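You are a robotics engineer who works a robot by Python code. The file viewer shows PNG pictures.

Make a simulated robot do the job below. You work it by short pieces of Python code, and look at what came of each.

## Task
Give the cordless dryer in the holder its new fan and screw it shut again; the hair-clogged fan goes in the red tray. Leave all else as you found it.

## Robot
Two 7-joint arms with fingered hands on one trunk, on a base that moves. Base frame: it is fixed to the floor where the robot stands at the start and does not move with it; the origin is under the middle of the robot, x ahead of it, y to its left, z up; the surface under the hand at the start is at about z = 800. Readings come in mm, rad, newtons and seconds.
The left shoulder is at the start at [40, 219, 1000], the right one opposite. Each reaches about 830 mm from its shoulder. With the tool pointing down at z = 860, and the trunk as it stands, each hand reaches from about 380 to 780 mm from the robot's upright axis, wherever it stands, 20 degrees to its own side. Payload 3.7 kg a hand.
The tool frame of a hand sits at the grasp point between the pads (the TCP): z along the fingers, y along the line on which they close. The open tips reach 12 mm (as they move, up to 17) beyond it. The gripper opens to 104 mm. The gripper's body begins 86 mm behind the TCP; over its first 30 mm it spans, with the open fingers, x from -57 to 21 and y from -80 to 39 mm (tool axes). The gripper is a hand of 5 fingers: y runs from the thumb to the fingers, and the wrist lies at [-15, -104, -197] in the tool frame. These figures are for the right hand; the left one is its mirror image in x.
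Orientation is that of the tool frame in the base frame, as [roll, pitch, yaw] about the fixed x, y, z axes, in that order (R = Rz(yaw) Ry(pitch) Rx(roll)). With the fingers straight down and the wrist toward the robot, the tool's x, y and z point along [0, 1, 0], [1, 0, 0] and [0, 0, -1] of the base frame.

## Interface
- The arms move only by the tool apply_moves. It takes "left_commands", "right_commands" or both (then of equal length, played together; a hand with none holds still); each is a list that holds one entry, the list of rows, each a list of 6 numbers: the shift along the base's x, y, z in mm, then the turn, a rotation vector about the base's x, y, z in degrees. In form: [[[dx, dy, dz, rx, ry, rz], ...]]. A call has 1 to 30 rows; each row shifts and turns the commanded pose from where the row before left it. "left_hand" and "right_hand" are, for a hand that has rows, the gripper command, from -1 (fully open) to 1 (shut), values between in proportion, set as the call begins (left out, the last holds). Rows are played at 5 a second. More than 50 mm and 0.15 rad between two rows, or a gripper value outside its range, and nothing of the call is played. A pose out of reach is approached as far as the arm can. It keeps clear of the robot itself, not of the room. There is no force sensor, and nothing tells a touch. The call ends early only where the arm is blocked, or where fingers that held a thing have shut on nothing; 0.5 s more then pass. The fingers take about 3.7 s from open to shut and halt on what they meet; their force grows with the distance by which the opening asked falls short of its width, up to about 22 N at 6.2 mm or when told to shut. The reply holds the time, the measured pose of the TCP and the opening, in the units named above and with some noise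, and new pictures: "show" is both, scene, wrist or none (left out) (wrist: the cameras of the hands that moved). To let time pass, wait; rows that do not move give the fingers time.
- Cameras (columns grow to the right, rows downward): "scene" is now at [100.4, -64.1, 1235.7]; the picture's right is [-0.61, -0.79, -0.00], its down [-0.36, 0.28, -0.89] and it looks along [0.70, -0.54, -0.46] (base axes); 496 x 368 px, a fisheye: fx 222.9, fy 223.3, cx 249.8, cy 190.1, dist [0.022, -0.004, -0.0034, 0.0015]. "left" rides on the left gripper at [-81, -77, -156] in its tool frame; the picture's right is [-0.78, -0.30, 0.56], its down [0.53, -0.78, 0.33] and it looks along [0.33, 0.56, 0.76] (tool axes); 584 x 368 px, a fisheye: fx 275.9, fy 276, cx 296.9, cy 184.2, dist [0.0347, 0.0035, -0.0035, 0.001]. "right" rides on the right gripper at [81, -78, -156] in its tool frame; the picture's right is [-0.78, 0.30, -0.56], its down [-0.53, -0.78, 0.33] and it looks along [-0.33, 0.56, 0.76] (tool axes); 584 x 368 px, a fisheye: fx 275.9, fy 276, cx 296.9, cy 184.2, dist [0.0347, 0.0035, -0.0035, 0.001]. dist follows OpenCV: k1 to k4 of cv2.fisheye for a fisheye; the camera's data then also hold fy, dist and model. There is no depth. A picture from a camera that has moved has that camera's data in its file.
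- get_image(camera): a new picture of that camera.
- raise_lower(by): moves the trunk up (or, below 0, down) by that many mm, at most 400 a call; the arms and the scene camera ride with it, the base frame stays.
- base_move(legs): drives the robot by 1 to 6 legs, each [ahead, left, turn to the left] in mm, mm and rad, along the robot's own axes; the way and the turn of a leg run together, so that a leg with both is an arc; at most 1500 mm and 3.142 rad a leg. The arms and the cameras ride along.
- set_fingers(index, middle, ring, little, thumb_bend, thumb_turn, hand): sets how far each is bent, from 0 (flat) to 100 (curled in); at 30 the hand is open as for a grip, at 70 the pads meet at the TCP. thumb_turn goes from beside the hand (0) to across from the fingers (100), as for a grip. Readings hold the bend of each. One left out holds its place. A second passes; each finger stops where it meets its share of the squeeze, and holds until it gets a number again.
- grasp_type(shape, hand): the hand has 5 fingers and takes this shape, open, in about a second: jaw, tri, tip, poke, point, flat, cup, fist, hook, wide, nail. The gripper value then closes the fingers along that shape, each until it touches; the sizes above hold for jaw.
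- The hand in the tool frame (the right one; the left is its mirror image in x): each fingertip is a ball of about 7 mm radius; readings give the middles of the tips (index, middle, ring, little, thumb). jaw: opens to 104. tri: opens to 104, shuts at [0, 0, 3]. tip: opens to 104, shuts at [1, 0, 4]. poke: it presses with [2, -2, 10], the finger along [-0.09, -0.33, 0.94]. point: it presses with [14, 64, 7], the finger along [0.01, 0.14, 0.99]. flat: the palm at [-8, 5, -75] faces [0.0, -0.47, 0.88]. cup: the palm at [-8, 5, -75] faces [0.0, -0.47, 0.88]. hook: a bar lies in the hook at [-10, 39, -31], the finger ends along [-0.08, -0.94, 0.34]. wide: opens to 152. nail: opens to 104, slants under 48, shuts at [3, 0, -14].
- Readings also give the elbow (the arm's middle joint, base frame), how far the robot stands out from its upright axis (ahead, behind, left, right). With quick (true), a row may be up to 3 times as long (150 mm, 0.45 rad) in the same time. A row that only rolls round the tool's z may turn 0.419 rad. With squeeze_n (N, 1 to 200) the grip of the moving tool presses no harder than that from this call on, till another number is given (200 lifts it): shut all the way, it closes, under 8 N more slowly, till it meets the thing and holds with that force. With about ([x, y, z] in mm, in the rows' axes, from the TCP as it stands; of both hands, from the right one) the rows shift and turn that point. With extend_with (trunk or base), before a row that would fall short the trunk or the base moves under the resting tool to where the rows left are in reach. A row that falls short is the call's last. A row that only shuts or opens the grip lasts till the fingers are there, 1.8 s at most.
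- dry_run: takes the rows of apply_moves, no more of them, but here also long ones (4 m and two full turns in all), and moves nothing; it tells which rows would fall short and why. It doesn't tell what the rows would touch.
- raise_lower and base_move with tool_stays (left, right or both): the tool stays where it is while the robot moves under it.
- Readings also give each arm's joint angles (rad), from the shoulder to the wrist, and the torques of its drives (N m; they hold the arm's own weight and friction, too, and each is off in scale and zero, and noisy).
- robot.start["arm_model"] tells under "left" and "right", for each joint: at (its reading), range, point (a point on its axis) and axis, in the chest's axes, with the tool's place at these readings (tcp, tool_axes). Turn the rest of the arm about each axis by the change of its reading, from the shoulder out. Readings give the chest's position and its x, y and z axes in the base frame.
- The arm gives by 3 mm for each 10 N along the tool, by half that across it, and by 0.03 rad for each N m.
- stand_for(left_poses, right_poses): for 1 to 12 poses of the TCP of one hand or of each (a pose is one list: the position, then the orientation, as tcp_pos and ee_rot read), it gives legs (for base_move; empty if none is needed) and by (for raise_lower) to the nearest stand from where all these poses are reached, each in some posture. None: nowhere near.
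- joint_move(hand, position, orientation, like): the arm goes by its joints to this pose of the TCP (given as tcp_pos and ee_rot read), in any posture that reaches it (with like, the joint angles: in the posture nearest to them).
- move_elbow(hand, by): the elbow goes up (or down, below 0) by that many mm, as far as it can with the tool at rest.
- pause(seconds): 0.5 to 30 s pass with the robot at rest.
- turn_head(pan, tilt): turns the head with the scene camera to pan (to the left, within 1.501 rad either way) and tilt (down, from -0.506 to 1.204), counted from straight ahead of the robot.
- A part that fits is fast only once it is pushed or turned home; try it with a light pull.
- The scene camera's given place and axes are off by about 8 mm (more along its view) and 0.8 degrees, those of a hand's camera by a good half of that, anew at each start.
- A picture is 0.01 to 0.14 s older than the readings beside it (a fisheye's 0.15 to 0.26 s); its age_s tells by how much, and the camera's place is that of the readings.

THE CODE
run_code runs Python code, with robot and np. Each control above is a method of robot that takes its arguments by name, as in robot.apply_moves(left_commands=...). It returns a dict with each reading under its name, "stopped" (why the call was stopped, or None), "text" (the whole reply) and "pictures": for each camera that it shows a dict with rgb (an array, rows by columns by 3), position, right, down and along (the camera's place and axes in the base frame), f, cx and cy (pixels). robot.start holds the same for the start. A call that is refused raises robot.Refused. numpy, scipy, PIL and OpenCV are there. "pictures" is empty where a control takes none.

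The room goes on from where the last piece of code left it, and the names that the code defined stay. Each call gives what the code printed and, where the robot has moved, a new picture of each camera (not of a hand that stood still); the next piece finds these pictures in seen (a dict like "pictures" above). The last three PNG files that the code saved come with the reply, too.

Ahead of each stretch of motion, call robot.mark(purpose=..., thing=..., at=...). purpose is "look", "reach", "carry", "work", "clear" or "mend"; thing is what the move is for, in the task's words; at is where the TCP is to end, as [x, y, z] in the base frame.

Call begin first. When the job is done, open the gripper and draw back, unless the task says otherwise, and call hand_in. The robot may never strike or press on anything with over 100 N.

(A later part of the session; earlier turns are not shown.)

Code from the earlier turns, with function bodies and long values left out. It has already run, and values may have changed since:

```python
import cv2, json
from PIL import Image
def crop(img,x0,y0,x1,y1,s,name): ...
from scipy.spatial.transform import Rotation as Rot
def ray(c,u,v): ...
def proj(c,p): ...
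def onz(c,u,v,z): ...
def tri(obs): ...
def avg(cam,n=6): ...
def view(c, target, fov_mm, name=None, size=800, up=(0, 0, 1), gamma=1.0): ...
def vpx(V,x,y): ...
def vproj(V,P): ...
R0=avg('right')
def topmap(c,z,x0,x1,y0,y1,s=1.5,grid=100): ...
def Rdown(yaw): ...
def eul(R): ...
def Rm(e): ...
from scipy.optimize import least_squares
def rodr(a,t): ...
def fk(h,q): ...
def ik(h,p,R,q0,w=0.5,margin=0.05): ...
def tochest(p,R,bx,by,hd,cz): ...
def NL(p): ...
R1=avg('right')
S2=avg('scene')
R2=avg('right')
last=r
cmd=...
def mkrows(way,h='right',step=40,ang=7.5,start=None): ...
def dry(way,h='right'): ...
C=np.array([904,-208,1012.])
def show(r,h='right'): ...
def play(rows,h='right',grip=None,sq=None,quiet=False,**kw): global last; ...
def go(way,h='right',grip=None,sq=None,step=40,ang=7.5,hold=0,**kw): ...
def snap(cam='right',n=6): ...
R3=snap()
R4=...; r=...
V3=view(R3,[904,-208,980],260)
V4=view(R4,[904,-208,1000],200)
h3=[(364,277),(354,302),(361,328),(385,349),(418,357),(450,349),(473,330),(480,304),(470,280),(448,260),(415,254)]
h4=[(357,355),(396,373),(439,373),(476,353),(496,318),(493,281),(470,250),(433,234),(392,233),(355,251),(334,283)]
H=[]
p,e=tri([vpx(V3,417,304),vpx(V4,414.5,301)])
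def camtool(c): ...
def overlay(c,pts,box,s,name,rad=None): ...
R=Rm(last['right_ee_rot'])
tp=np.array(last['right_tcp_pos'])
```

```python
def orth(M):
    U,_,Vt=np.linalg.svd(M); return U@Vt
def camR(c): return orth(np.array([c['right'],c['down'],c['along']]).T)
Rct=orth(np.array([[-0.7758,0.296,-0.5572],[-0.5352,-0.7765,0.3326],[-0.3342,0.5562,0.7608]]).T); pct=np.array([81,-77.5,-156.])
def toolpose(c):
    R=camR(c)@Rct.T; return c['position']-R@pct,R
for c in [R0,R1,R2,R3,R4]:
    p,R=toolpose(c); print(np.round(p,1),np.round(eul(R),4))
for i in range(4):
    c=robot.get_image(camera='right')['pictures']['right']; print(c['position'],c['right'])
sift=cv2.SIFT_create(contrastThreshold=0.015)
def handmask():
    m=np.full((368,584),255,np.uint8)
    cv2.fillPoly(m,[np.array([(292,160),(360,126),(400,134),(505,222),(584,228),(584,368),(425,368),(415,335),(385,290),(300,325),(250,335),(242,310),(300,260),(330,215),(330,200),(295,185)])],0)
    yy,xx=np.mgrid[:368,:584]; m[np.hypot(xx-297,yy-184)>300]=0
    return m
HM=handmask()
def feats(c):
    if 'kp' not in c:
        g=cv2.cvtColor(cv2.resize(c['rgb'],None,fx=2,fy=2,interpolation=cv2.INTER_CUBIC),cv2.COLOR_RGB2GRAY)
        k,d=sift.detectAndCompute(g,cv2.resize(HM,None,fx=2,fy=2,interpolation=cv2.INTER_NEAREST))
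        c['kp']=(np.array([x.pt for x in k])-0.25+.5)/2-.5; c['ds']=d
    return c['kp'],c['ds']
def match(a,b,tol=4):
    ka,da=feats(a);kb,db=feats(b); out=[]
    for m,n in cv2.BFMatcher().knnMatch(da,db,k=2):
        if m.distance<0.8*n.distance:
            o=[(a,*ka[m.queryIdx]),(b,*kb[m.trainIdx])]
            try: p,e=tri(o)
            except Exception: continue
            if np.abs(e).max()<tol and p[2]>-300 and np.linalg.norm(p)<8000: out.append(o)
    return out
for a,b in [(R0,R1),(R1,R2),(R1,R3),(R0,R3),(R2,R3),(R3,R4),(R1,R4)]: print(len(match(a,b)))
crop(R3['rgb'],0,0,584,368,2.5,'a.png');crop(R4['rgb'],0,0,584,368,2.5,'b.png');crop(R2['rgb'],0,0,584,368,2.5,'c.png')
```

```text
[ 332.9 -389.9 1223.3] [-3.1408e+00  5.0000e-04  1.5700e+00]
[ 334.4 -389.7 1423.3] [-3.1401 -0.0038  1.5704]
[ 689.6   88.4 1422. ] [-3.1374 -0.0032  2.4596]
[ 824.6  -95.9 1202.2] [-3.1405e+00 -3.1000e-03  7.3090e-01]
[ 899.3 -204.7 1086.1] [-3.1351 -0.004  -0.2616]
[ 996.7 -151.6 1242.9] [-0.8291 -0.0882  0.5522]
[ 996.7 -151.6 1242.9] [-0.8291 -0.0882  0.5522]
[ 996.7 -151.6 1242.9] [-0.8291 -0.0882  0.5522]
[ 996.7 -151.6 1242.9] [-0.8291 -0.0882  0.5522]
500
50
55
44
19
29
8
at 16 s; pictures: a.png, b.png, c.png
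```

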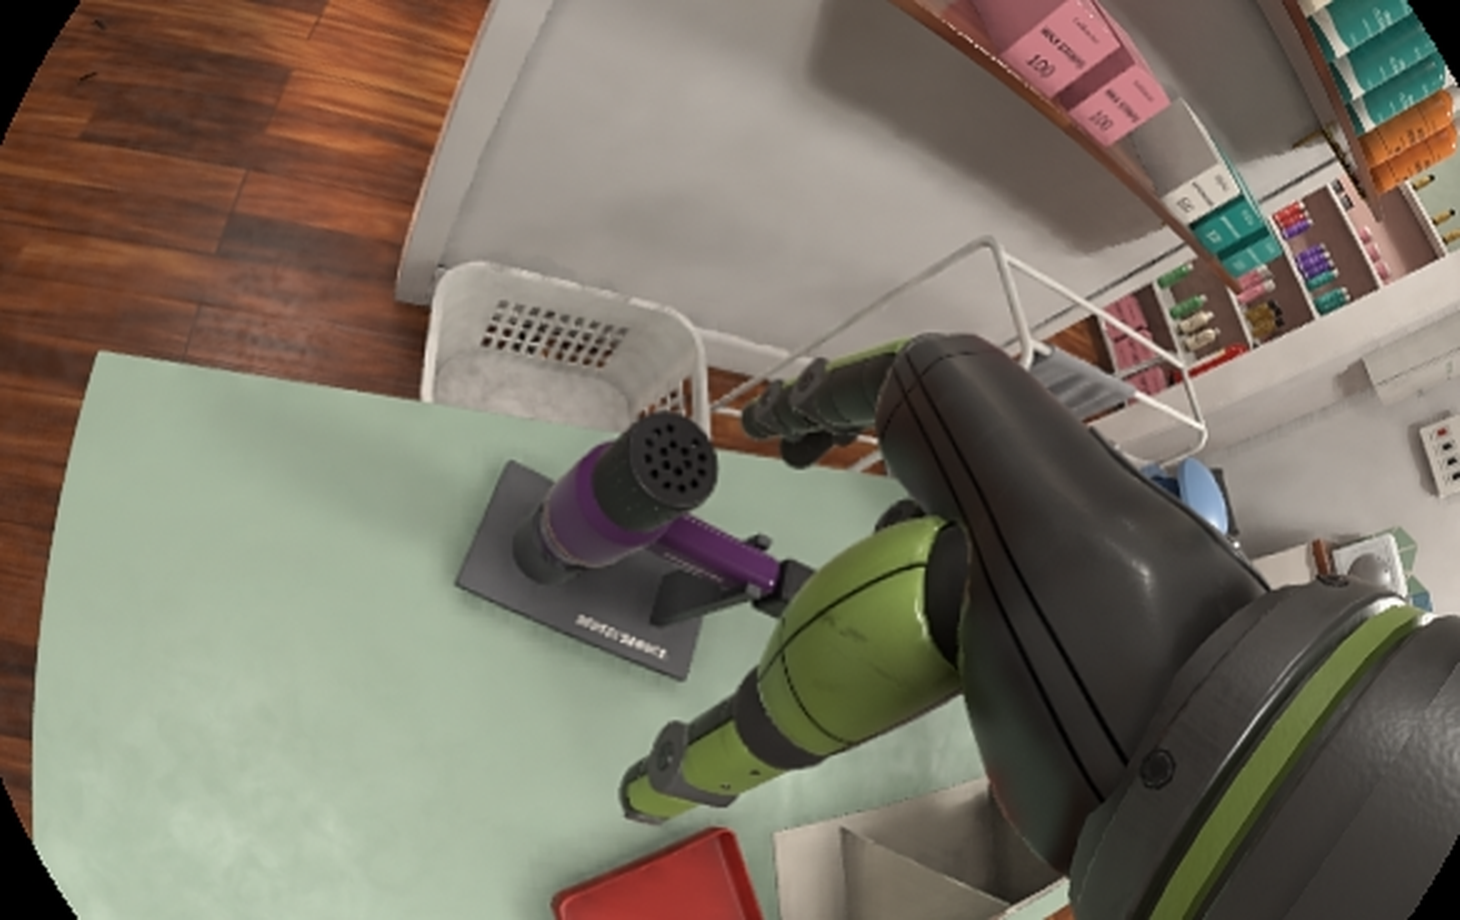

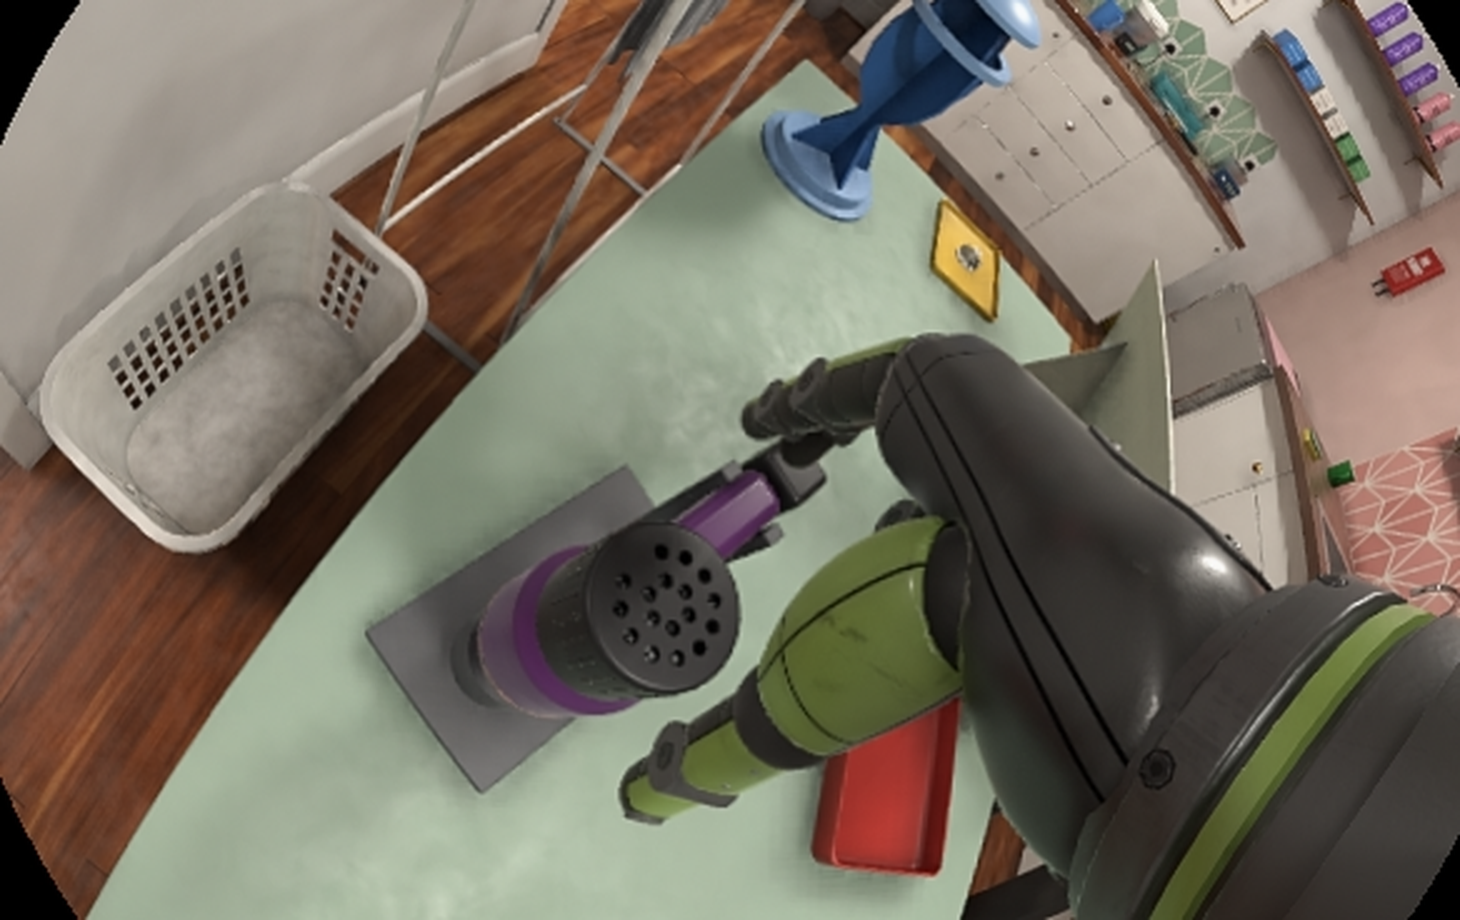

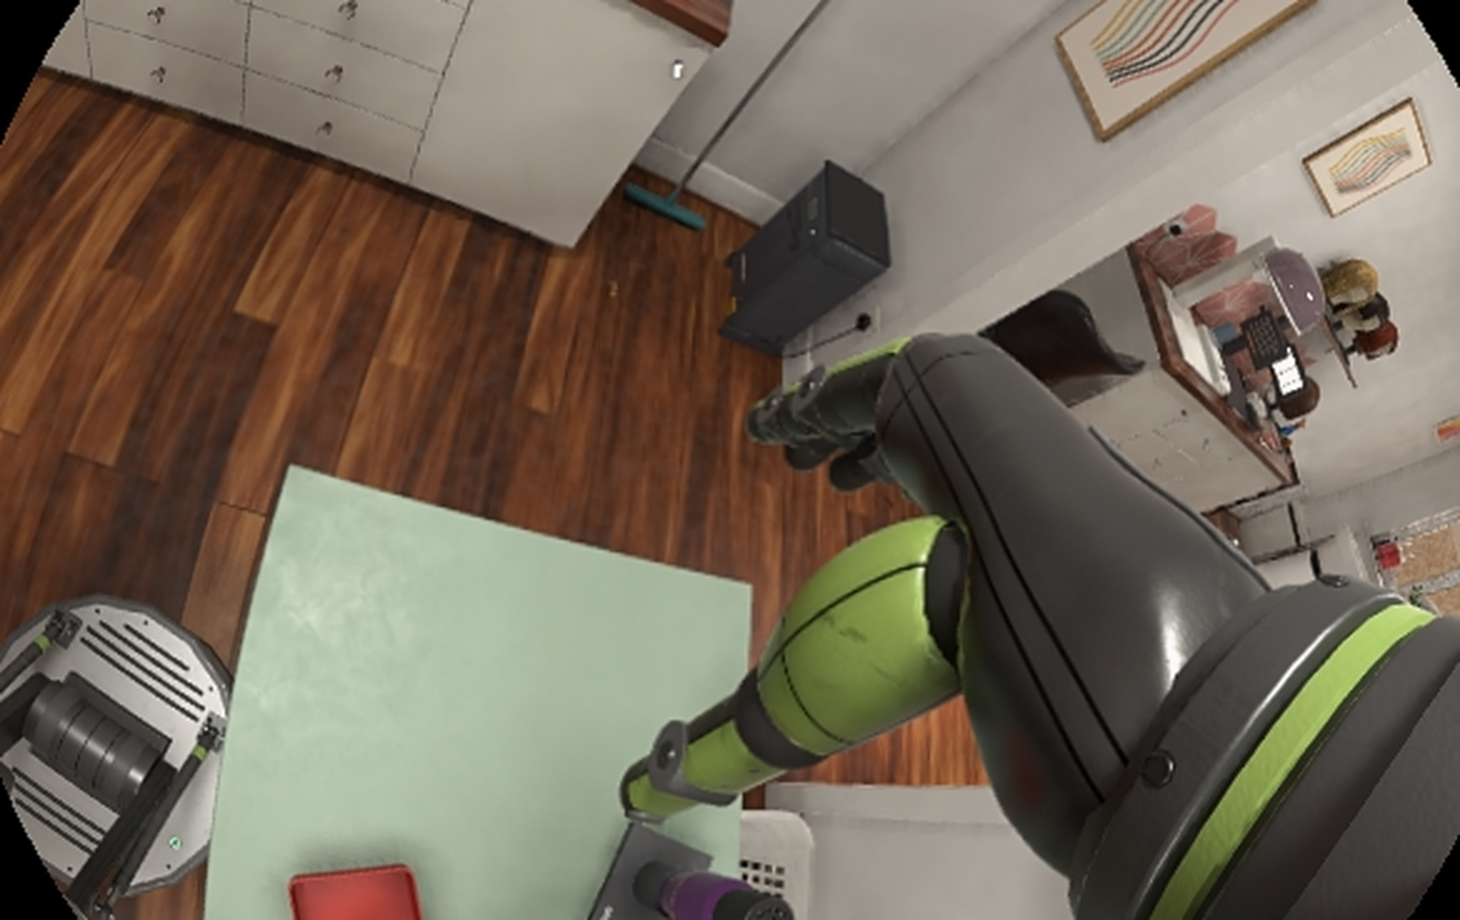

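```python
def corr(c,x):
    c0=c.get('raw',c); d=dict(c0); d['raw']=c0
    R=camR(c0); d['position']=c0['position']+R@x[:3]; R2_=R@Rot.from_rotvec(x[3:6],degrees=True).as_matrix()
    d['right'],d['down'],d['along']=R2_.T; return d
def camray(c,u,v):
    d=dict(c); d['right'],d['down'],d['along']=np.eye(3); return ray(d,u,v)
def px(c,x,y,s=2.5,x0=0,y0=0): return (c,(x+.5)/s-.5+x0,(y+.5)/s-.5+y0)
def BA(tracks,wts=None,sp=0.5,sr=0.06,tips=None,verbose=True):
    cams=[]; 
    for t in tracks:
        for o in t:
            if not any(o[0] is c for c in cams): cams.append(o[0])
    ci=np.array([[i for i,c in enumerate(cams) if c is o[0]][0] for t in tracks for o in t])
    ti=np.array([i for i,t in enumerate(tracks) for o in t])
    dc=np.array([camray(*o) for t in tracks for o in t])
    w=np.ones(len(ti)) if wts is None else np.array(wts)[ti]
    Rs=np.array([camR(c) for c in cams]); ps=np.array([c['position'] for c in cams]); n=len(cams)
    def f(x,ret=False):
        e=x[6:].reshape(n,6)
        P_=ps+Rs@x[:3]+e[:,:3]; R_=Rot.from_rotvec(e[:,3:],degrees=True).as_matrix()@Rs@Rot.from_rotvec(x[3:6],degrees=True).as_matrix()
        d=np.einsum('nij,nj->ni',R_[ci],dc); o=P_[ci]
        M=np.eye(3)-d[:,:,None]*d[:,None,:]; ww=np.ones(len(ti))
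        for it in range(2):
            A=np.zeros((len(tracks),3,3)); b=np.zeros((len(tracks),3))
            np.add.at(A,ti,M*ww[:,None,None]); np.add.at(b,ti,np.einsum('nij,nj->ni',M,o)*ww[:,None])
            X=np.linalg.solve(A+1e-12*np.eye(3),b[...,None])[...,0]
            v=X[ti]-o; L=np.linalg.norm(v,axis=1); ww=(500/L)**2
        res=np.cross(v/L[:,None],d)*276
        if ret: return X,res,e
        out=[(res*w[:,None]).ravel()/0.3,x[:3]/3,x[3:6]/0.3,(e[:,:3]/sp).ravel(),(e[:,3:]/sr).ravel()]
        return np.concatenate(out)
    s=least_squares(f,np.zeros(6+6*n),loss='soft_l1',f_scale=1.5,max_nfev=40)
    X,res,e=f(s.x,True)
    if verbose:
        cov=np.linalg.inv(s.jac.T@s.jac)
        print('mount',np.round(s.x[:6],2),'+-',np.round(np.sqrt(np.diag(cov))[:6],2),'med res',np.median(np.linalg.norm(res,axis=1))); print(np.round(e,2))
    return s.x[:6],X,res
man=[[vpx(V3,*a),vpx(V4,*b)] for a,b in zip(h3,h4)][::3]
man=[[vpx(V3,417,304),vpx(V4,414.5,301),(R1,233,55),(R0,266,4.5)]]+man
man+=[[px(R3,511,461),px(R4,366,633),px(R2,711,856)],[px(R3,455,581),px(R4,482,792),px(R0,211,378,8,180,0)],
      [px(R4,626,465),px(R0,661,838,8,180,0)],[px(R3,99,351),px(R2,751,585),(R1,178,22)],[px(R2,289,464),px(R1,100,47,3.5,0,60)],
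      [px(R3,396,300),px(R4,-1,447)]][:5]
auto=match(R0,R1)[::8]
for a,b in [(R1,R3),(R0,R3),(R2,R3),(R3,R4),(R1,R4)]: auto+=match(a,b)
auto+=[o for o in match(R1,R2) if np.hypot(o[0][1]-o[1][1],o[0][2]-o[1][2])>5]
auto=[o for o in auto if np.hypot(o[0][1]-o[1][1],o[0][2]-o[1][2])>5]
MX,X,res=BA(man+auto); print(np.round(X[:len(man)],1))
overlay(corr(R4,MX),[toolpose(R4)[0]+toolpose(R4)[1]@np.array(t) for t in last['right_fingertips']],(220,130,380,340),5,'a.png',7)
```

```text
mount [ 0.56  0.86  0.18  0.08 -0.02 -0.24] +- [1.81 1.25 2.36 0.07 0.07 0.09] med res 0.14077168140978705
[[-0.1  -1.42  0.03  0.02 -0.07 -0.03]
 [ 0.17  0.43 -0.94 -0.03  0.03 -0.24]
 [-0.37  0.29 -0.17 -0.04  0.04  0.16]
 [ 0.52  0.05  0.2   0.2   0.02  0.13]
 [-0.16 -0.03  0.74 -0.08 -0.09 -0.03]]
[[ 897.  -206.8 1039.8]
 [ 914.7 -210.2 1040.6]
 [ 901.1 -189.  1040.1]
 [ 879.5 -202.8 1040. ]
 [ 893.2 -224.2 1040.5]
 [ 980.1 -202.5  809.4]
 [ 894.1 -123.2  810.4]
 [ 834.3 -363.3  811.5]
 [1160.1  123.1  794.7]
 [ 584.8  347.9  794.4]]
at 16 s; pictures: a.png
```

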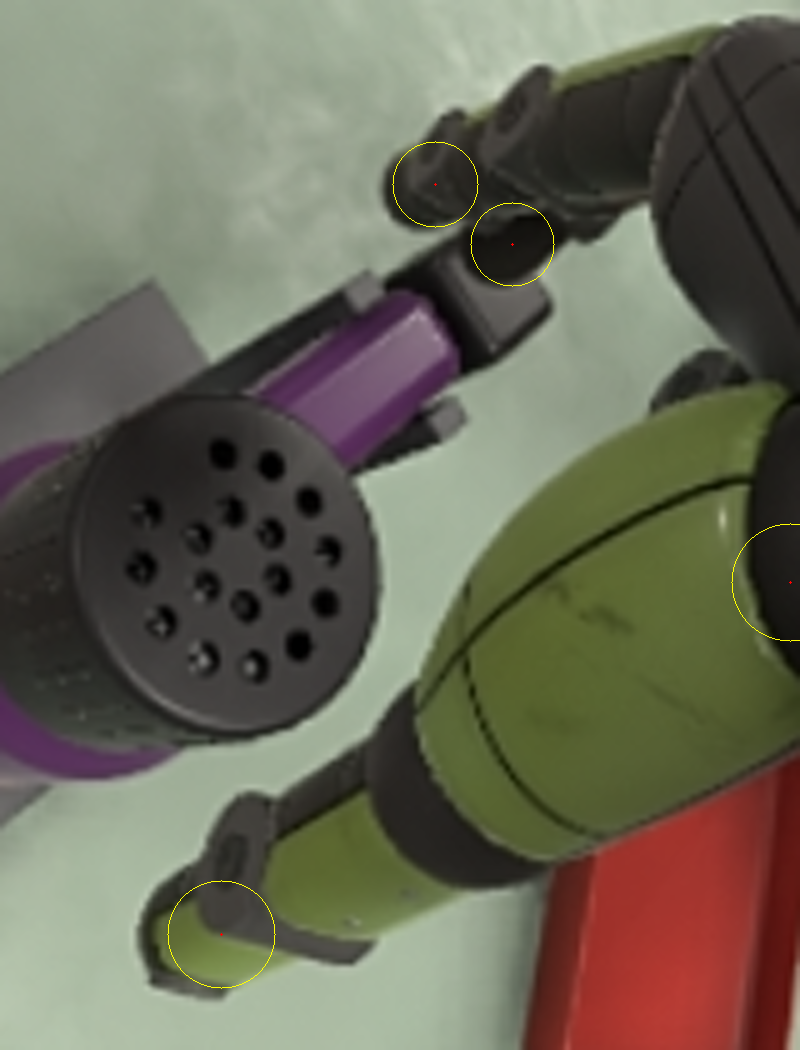

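```python
def G(w): return float(np.clip(1-2*w/103,-1,1))
def cc(c):
    # camera placed by the commanded tool pose
    c0=c.get('raw',c); p,R=c0['cmd']; d=dict(c0); d['position']=p+R@pct; d['right'],d['down'],d['along']=(R@Rct).T
    d=corr(d,MX); d['raw']=c0; return d
def circ(cx,cy,z,r,n=72):
    a=np.linspace(0,2*np.pi,n,endpoint=False); return np.stack([cx+r*np.cos(a),cy+r*np.sin(a),np.full(n,z)],-1)
def draw(V,sets,name):
    im=V['im'].copy(); cols=[(255,0,0),(0,255,0),(0,200,255),(255,255,0),(255,0,255),(255,128,0)]
    for k,s in enumerate(sets):
        for q in vproj(V,np.atleast_2d(s)): cv2.circle(im,(int(round(q[0])),int(round(q[1]))),1 if len(s)>6 else 3,cols[k%6],-1)
    if name: Image.fromarray(im).save(name)
    return im
def tipsW(c):
    p,R=c['cmd']; return np.array([p+R@np.array(t) for t in c['last']['right_fingertips']])
AX=np.array([897.7,-205.3])
robot.mark(purpose='reach',thing='cap of the cordless dryer',at=[*AX,1018])
r=go([([*AX,1060],None,30),([*AX,1018],None,20)],grip=G(76))
R5=snap(); V=view(cc(R5),[*AX,1010],140,gamma=0.7)
draw(V,[circ(*AX,1039,28.5),circ(*AX,1039,18),circ(*AX,990,28.5),tipsW(R5)],'a.png');
```

```text
t 17.7 stop None p [895.1, -205.6, 1018.1] dp [-2.6 -0.3  0.1] yaw -105.0 dR [ 0.18 -0.11  0.05] w 76.8
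   q [-0.267, 1.873, -0.176, 1.11, 1.539, -1.714, 2.243] tau [6.48, 16.23, 4.13, -1.63, -0.76, -0.46, 0.06] elb [631.3, -189.7, 1280.7] cz 1200.0
   bend [41.0, 41.0, 95.0, 96.0, 40.0, 99.0] tips [[8.7, 44.3, 4.3], [-8.7, 44.8, 3.3], [-25.2, -7.1, -54.7], [-36.3, -8.4, -62.3], [-0.1, -46.1, 2.8]]
at 18 s; pictures: scene, right, a.png
```

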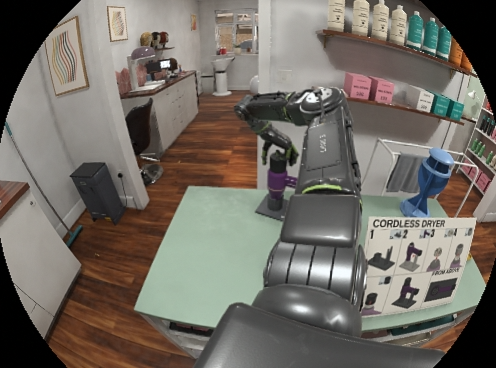

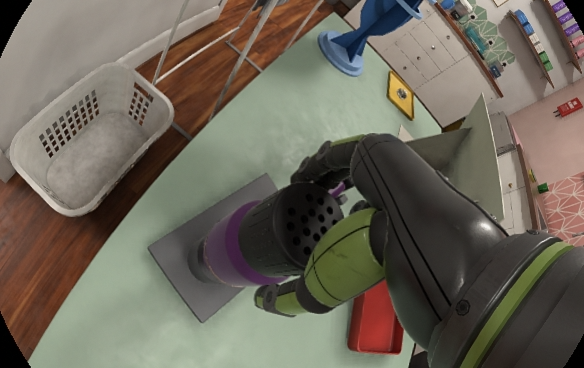

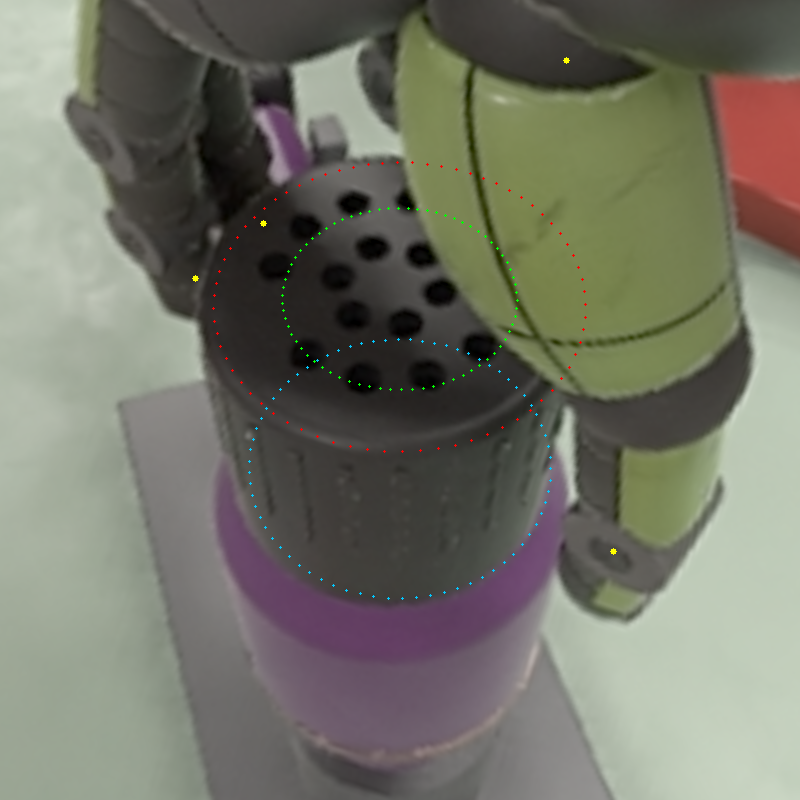

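```python
def capfit(V,outer,inner,guess):
    # outer: {k:(x,y)} holes counted ccw from the gap; inner: list of px
    def f(x):
        out=[]
        for k,q in outer.items():
            a=np.radians(x[3]+30*k); out+=list(vproj(V,x[:3]+18*np.array([np.cos(a),np.sin(a),0]))-q)
        return np.array(out)
    s=least_squares(f,guess); return s.x,np.abs(s.fun).max()
x,e=capfit(V,{1:(306,354),2:(363,378),3:(428,375),4:(481,346),-1:(275,265),-2:(304,226),-3:(354,202)},None,[*AX,1040,-45]); print(x,e)
V4c=view(cc(R4),[904,-208,1000],200)
o4={k+1:vproj(V4c,cc(R4)['position']+200*ray(cc(R4),*vpx(V4,*q)[1:])) for k,q in enumerate(h4)}
print(capfit(V4c,o4,None,[*AX,1040,-45]))
print(onz(*vpx(V,388,285),1040),toolpose(R5)[0])
AX=onz(*vpx(V,388,285),1040.5)[:2]; print(AX)
robot.mark(purpose='reach',thing='cap of the cordless dryer',at=[*AX,1018])
r=go([([*AX,1018],None)],grip=1,hold=3)
R6=snap(); V=view(cc(R6),[*AX,1010],140,gamma=0.7)
draw(V,[circ(*AX,1040.5,28.5),circ(*AX,1040.5,18),circ(*AX,990,28.5),tipsW(R6)],'a.png');
```

```text
[ 898.41575    -206.73705675 1041.26256009  -42.36285091] 0.6162868144145079
(array([ 897.52593866, -205.97313743, 1039.85860688,  -42.1824789 ]), np.float64(1.233024818611682))
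[ 897.83846826 -207.24569511 1040.        ] [ 897.15458431 -204.25753723 1017.55640505]
[ 898.20198437 -207.03480446]
t 19.0 stop None p [896.6, -207.7, 1018.3] dp [-1.6 -0.7  0.3] yaw -105.0 dR [ 0.18 -0.11  0.05] w 53.8
   q [-0.271, 1.873, -0.175, 1.103, 1.539, -1.714, 2.238] tau [5.62, 16.95, 4.6, -1.77, -0.61, -0.39, -0.03] elb [631.3, -189.7, 1280.7] cz 1200.0
   bend [51.0, 51.0, 95.0, 97.0, 47.0, 100.0] tips [[9.1, 32.3, 4.2], [-8.7, 31.5, 4.2], [-24.9, -6.6, -56.4], [-36.3, -8.4, -62.3], [0.3, -37.1, 2.8]]
at 19 s; pictures: scene, right, a.png
```

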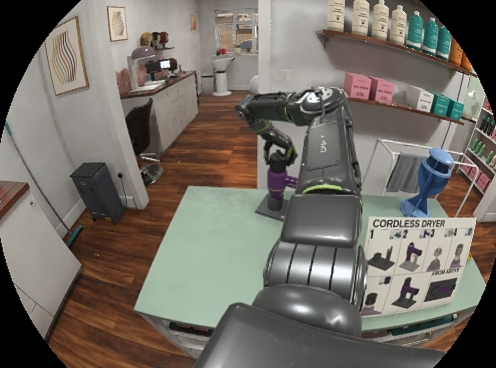

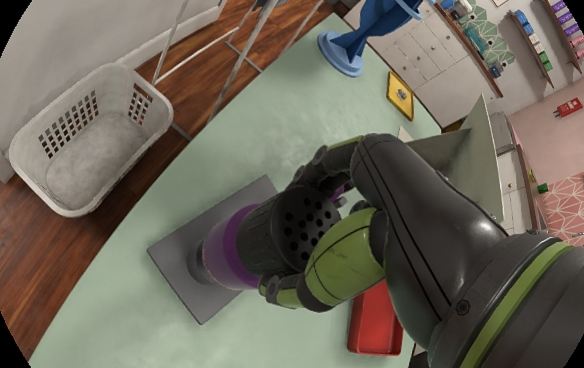

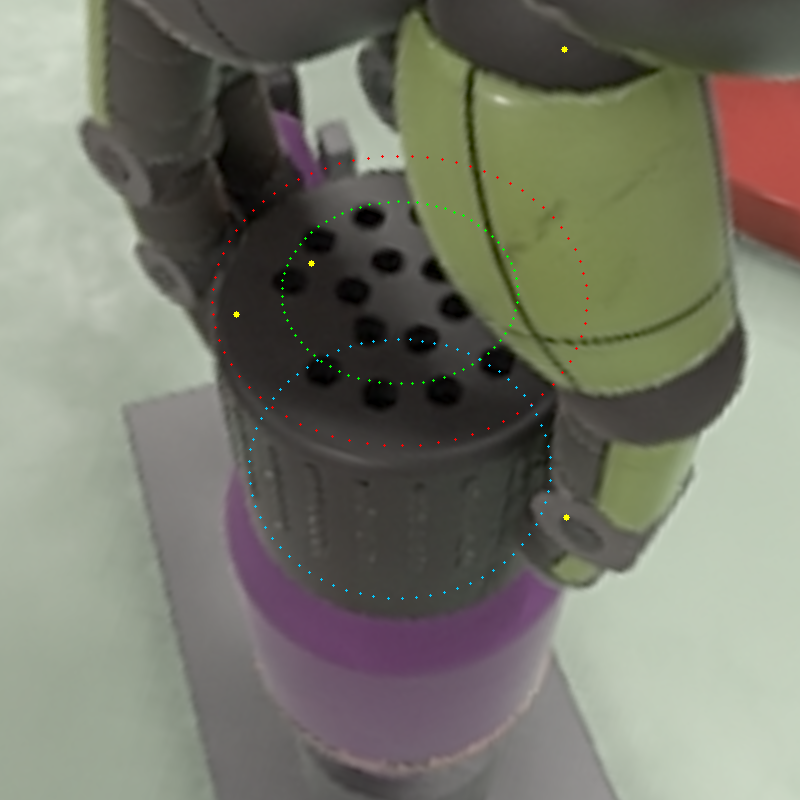

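```python
def yawof(R): return np.degrees(np.arctan2(R[1,1],R[0,1]))
def turn(deg,dz=0,ang=7.5,dxy=(0,0),**kw):
    n=int(np.ceil(abs(deg)/ang-1e-6)); return play([[dxy[0]/n,dxy[1]/n,dz/n,0,0,deg/n]]*n,**kw)
HC=np.array([[980.1,-202.5,810],[894.1,-123.2,810],[834.3,-363.3,810],[748.3,-284,810]])
def capview(c,name,z=1040.5,gap=None):
    V=view(cc(c),[*AX,z-30],140,gamma=0.7)
    s=[circ(*AX,z,28.5),circ(*AX,z,18),circ(*AX,990,28.5),tipsW(c)]
    if gap is not None: s.append(np.array([[AX[0]+18*np.cos(np.radians(gap)),AX[1]+18*np.sin(np.radians(gap)),z]]))
    draw(V,s,name); return V
robot.mark(purpose='work',thing='cap of the cordless dryer (unscrew)',at=[*AX,1020])
r=turn(37.5,0.3)
R7=snap(); capview(R7,'a.png',gap=-42.3+37.5)
overlay(cc(R7),HC,(100,130,400,368),4,'b.png',3); overlay(cc(R6),HC,(100,130,400,368),4,'c.png',3)
```

```text
t 20.5 stop None p [895.9, -204.8, 1019.2] dp [-2.3  2.2  0.9] yaw -67.5 dR [ 0.16  0.   -0.04] w 46.6
   q [0.229, 2.012, -0.737, 1.487, 1.412, -1.309, 1.89] tau [3.74, 16.48, 5.46, -2.87, -0.87, -0.7, 0.0] elb [589.2, -230.2, 1323.1] cz 1199.9
   bend [52.0, 51.0, 100.0, 100.0, 53.0, 100.0] tips [[9.5, 30.8, 3.8], [-8.7, 31.5, 4.2], [-25.2, -6.1, -65.0], [-37.8, -5.6, -70.0], [-0.6, -36.0, 3.4]]
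at 20 s; pictures: scene, right, a.png, b.png, c.png
```

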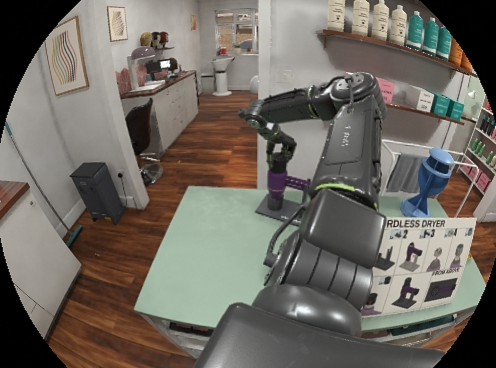

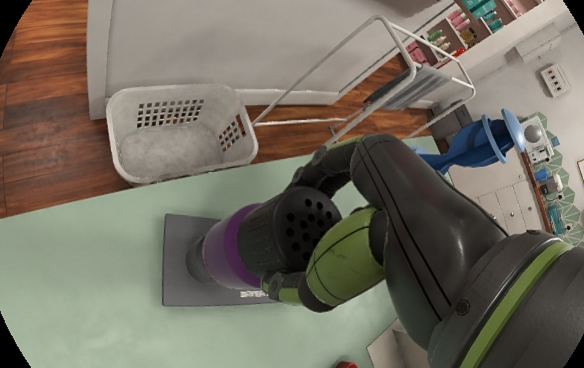

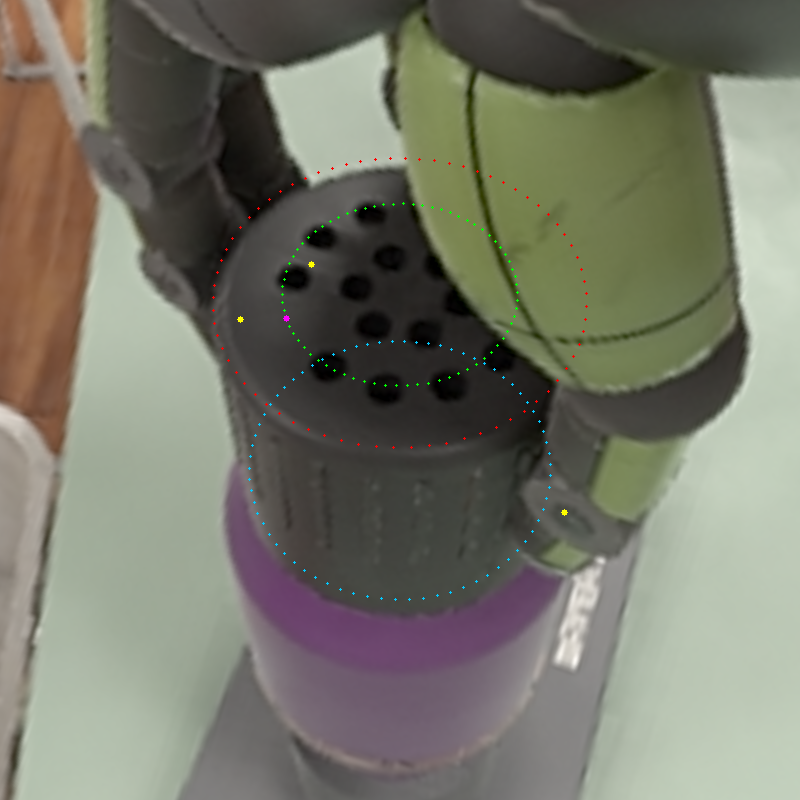

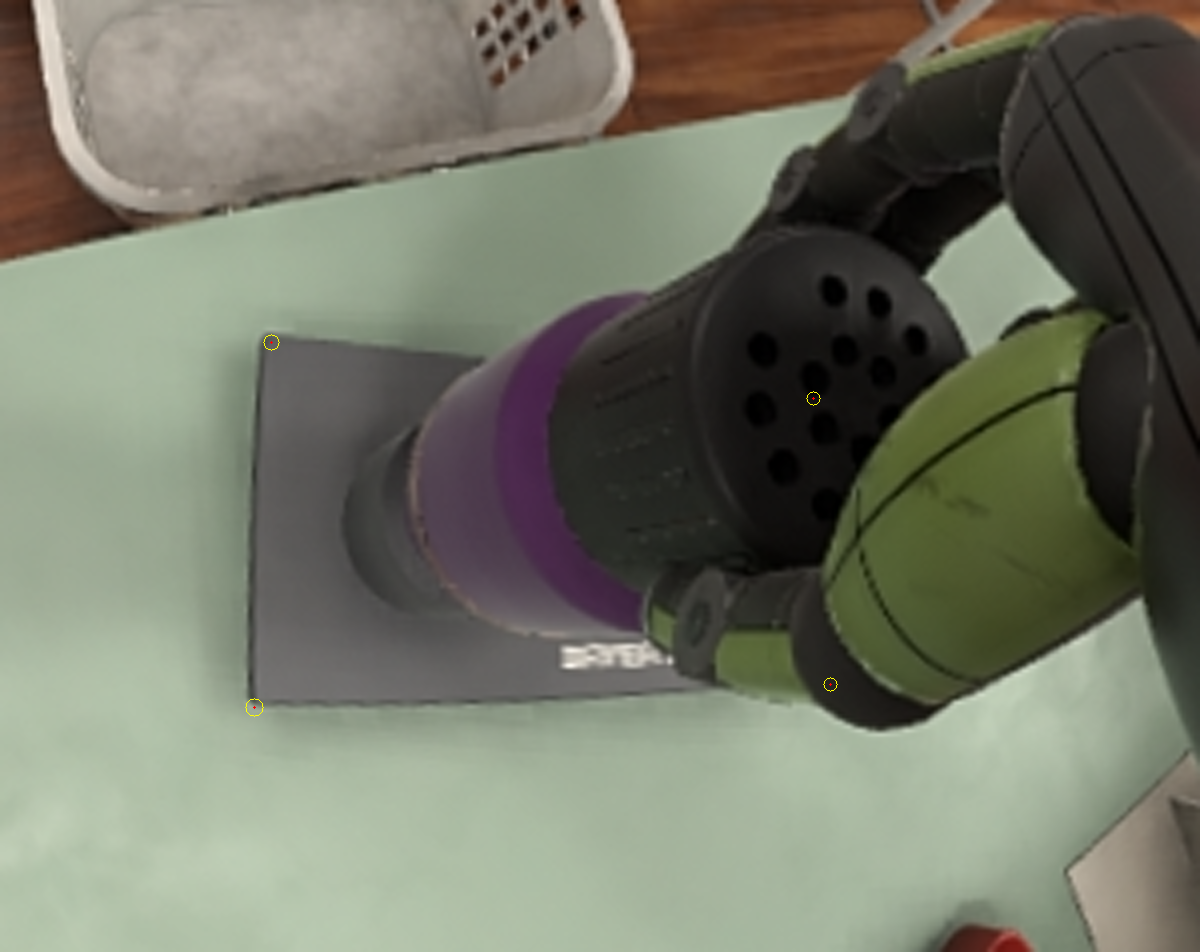

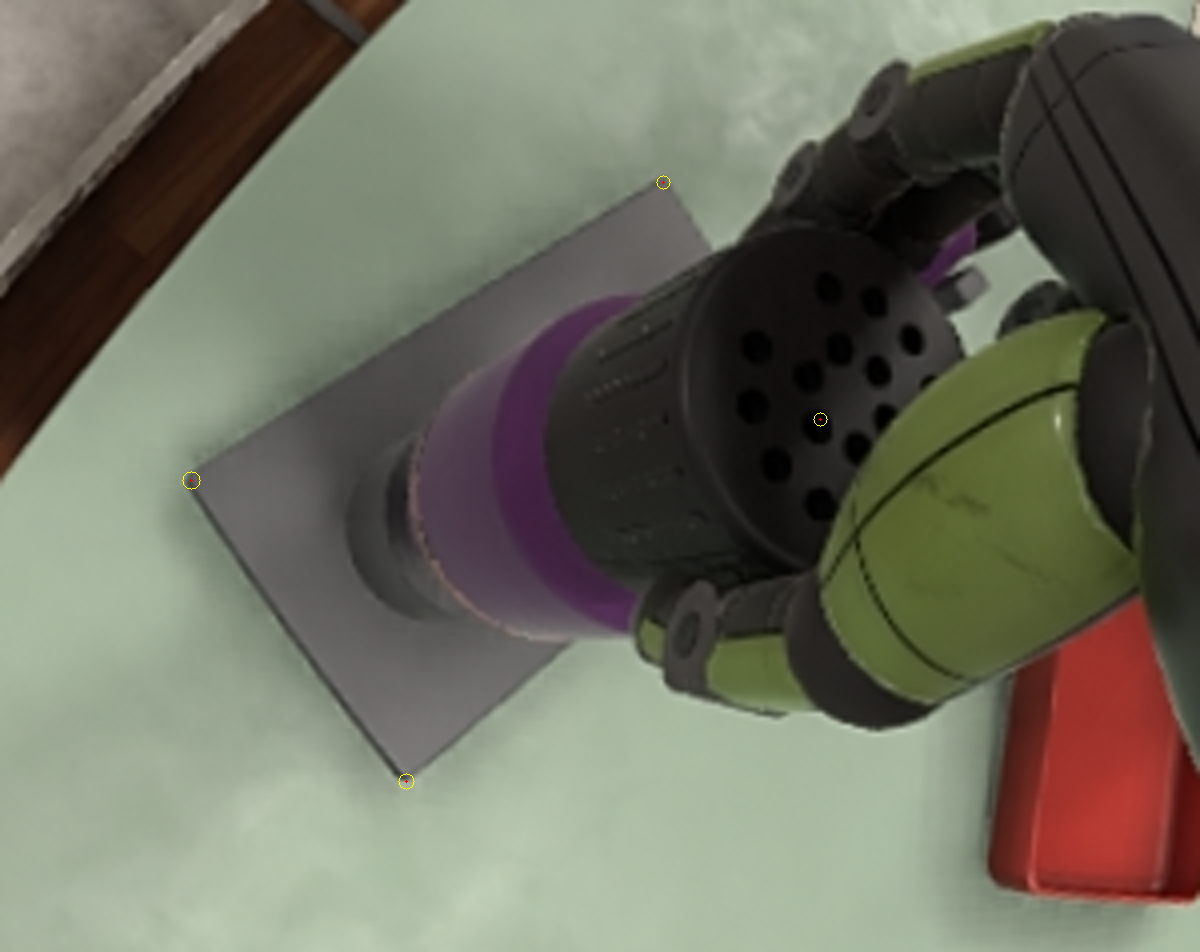

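```python
def turnrows(deg,dz=0,off=(0,0,0),ang=8,dxy=(0,0),start=None):
    n=int(np.ceil(abs(deg)/ang-1e-6)); p,R=start if start is not None else cmd['right']; off=np.array(off,float); rows=[]
    for i in range(n):
        R2_=rodr([0,0,1],np.radians(deg/n))@R; d=R@off-R2_@off+np.array([dxy[0],dxy[1],dz])/n
        rows.append([float(x) for x in [*d,0,0,deg/n]]); R=R2_
    return rows
OFF=(0.3,-2.2,0)
r=play(turnrows(77.5,0.7,OFF,ang=11))
R8=snap(); V8=capview(R8,'a.png',gap=-42.3+115)
if not r['stopped']:
    r=play(turnrows(75,0.7,OFF,ang=11))
    R9=snap(); V9=capview(R9,'b.png',gap=-42.3+190)
    overlay(cc(R9),HC,(100,130,400,368),4,'c.png',3)
```

```text
t 22.5 stop None p [897.1, -204.6, 1019.0] dp [-2.8  0.2  0. ] yaw 10.0 dR [ 0.43  0.23 -0.02] w 46.3
   q [0.86, 2.121, -1.292, 1.515, 1.857, -0.616, 0.164] tau [0.36, 11.46, 8.32, -2.36, -0.16, 0.91, 0.04] elb [520.8, -292.2, 1301.5] cz 1198.8
   bend [52.0, 51.0, 100.0, 100.0, 55.0, 100.0] tips [[9.5, 30.8, 3.8], [-8.7, 31.5, 4.2], [-25.0, -5.9, -66.2], [-37.8, -5.6, -70.0], [0.0, -35.3, 2.6]]
t 24.3 stop None p [896.8, -202.8, 1020.0] dp [-1.3 -0.1  0.3] yaw 84.8 dR [-0.13  0.18 -0.19] w 45.9
   q [1.328, 1.651, -1.267, 0.586, 2.173, -1.66, -1.609] tau [3.72, 4.82, 6.05, 1.4, 1.29, -0.14, 0.02] elb [613.8, -237.4, 1207.9] cz 1198.8
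   bend [52.0, 51.0, 100.0, 100.0, 55.0, 100.0] tips [[9.5, 30.8, 3.8], [-9.4, 31.5, 4.4], [-25.0, -5.9, -66.2], [-37.8, -5.6, -70.0], [1.3, -35.9, 3.3]]
at 24 s; pictures: scene, right, a.png, b.png, c.png
```

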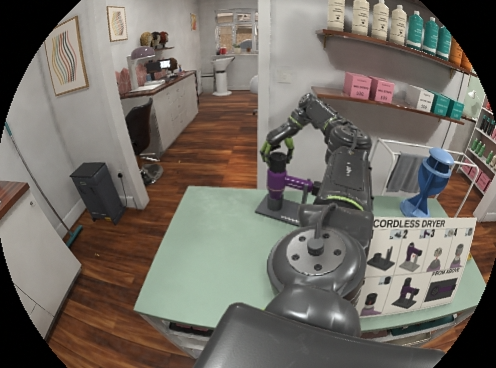

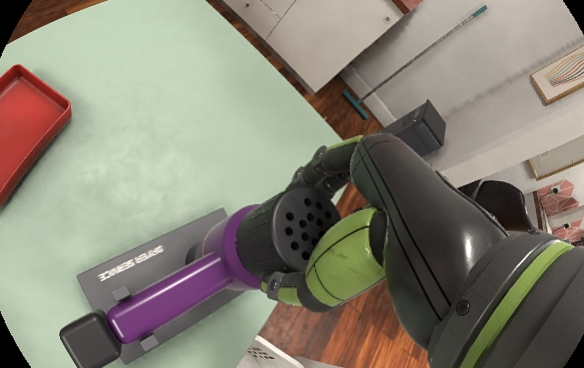

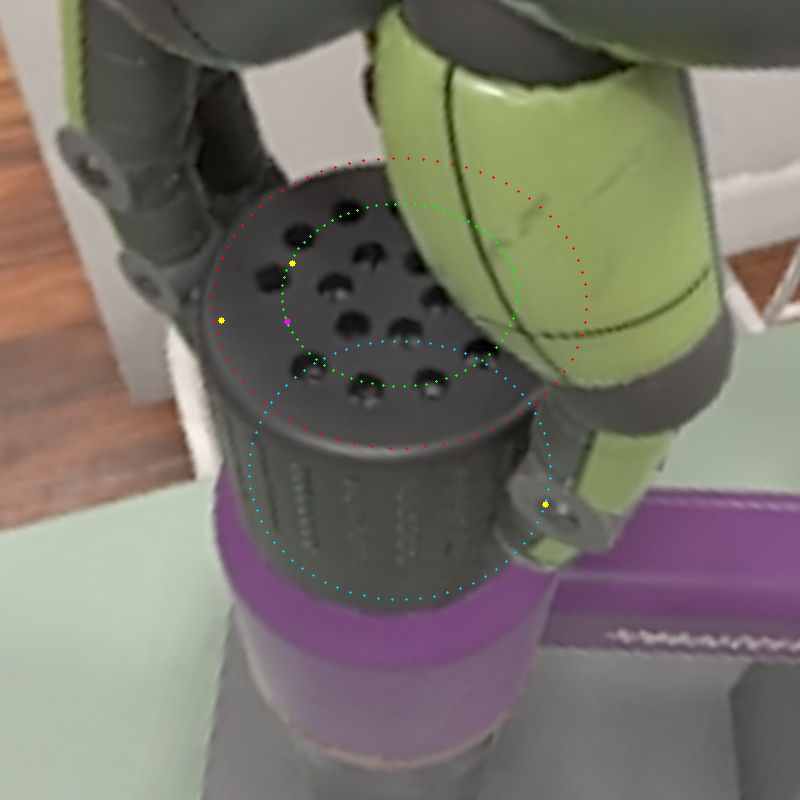

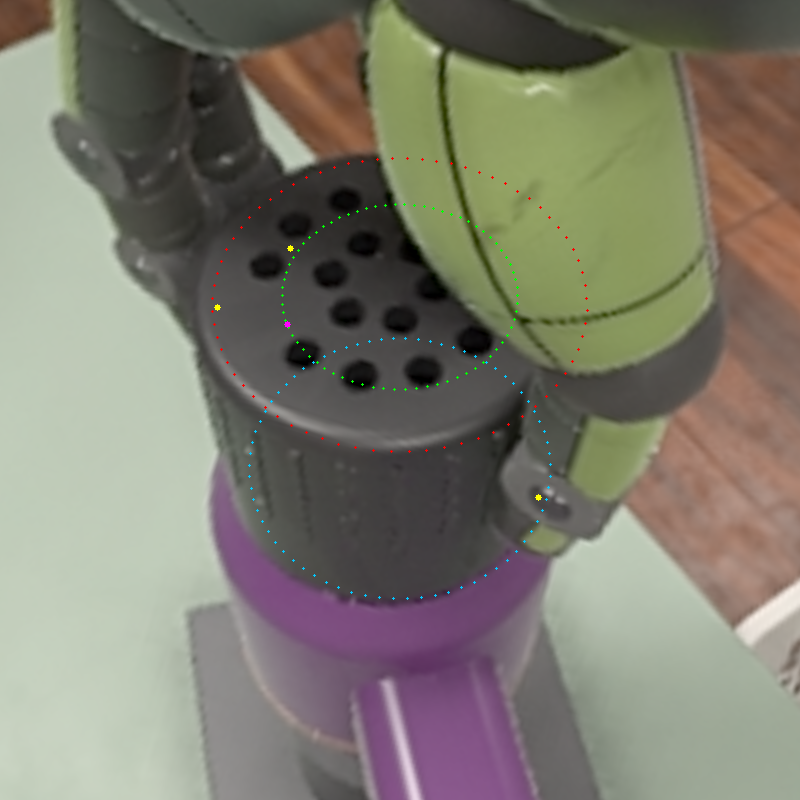

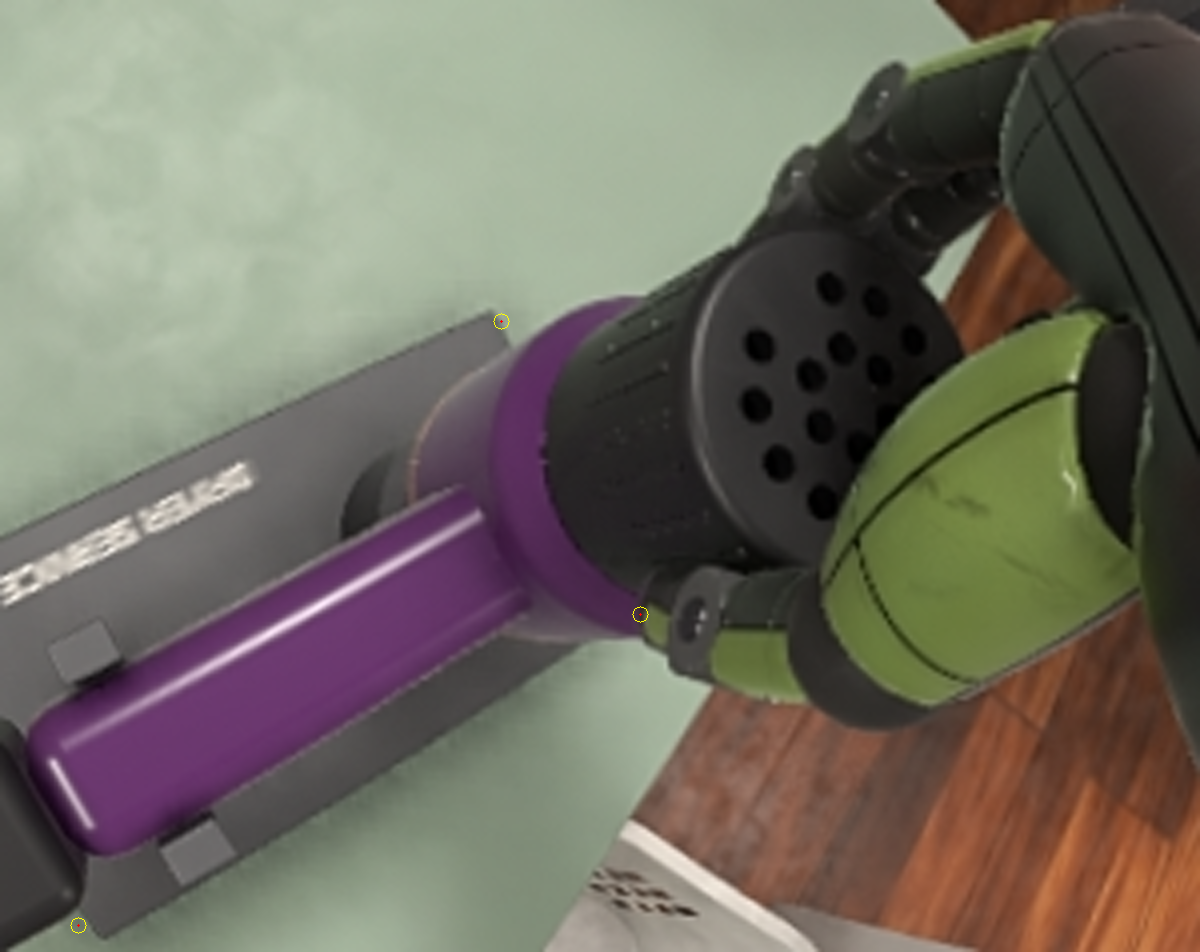

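```python
S3=snap('scene')
robot.mark(purpose='work',thing='cap of the cordless dryer (light pull)',at=list(cmd['right'][0]+[0,0,3]))
r=play([[0,0,1.5,0,0,0]]*2)
R10=snap(); S4=snap('scene')
def side(ims,name): Image.fromarray(np.concatenate(ims,1)).save(name)
side([view(s,[880,-230,920],340,size=500)['im'] for s in [S2,S3,S4]],'a.png')
def cr(c,box,s,g=0.7):
    x0,y0,x1,y1=box; return (255*(np.clip(cv2.resize(c['rgbf'][y0:y1,x0:x1],None,fx=s,fy=s,interpolation=cv2.INTER_CUBIC),0,255)/255)**g).astype(np.uint8)
side([cr(c,(180,170,340,310),4.5) for c in [R9,R10]],'b.png')
```

```text
t 24.8 stop None p [897.0, -202.4, 1021.1] dp [-1.1  0.3 -1.6] yaw 84.9 dR [-0.18  0.25 -0.13] w 45.9
   q [1.33, 1.646, -1.253, 0.581, 2.159, -1.669, -1.606] tau [4.95, 5.74, 6.74, 0.38, 1.31, -0.12, 0.06] elb [613.9, -234.3, 1206.5] cz 1198.8
   bend [52.0, 51.0, 100.0, 100.0, 55.0, 100.0] tips [[9.5, 30.8, 3.8], [-9.4, 31.5, 4.4], [-25.0, -5.9, -66.2], [-37.8, -5.6, -70.0], [1.3, -35.9, 3.3]]
at 25 s; pictures: scene, a.png, b.png
```

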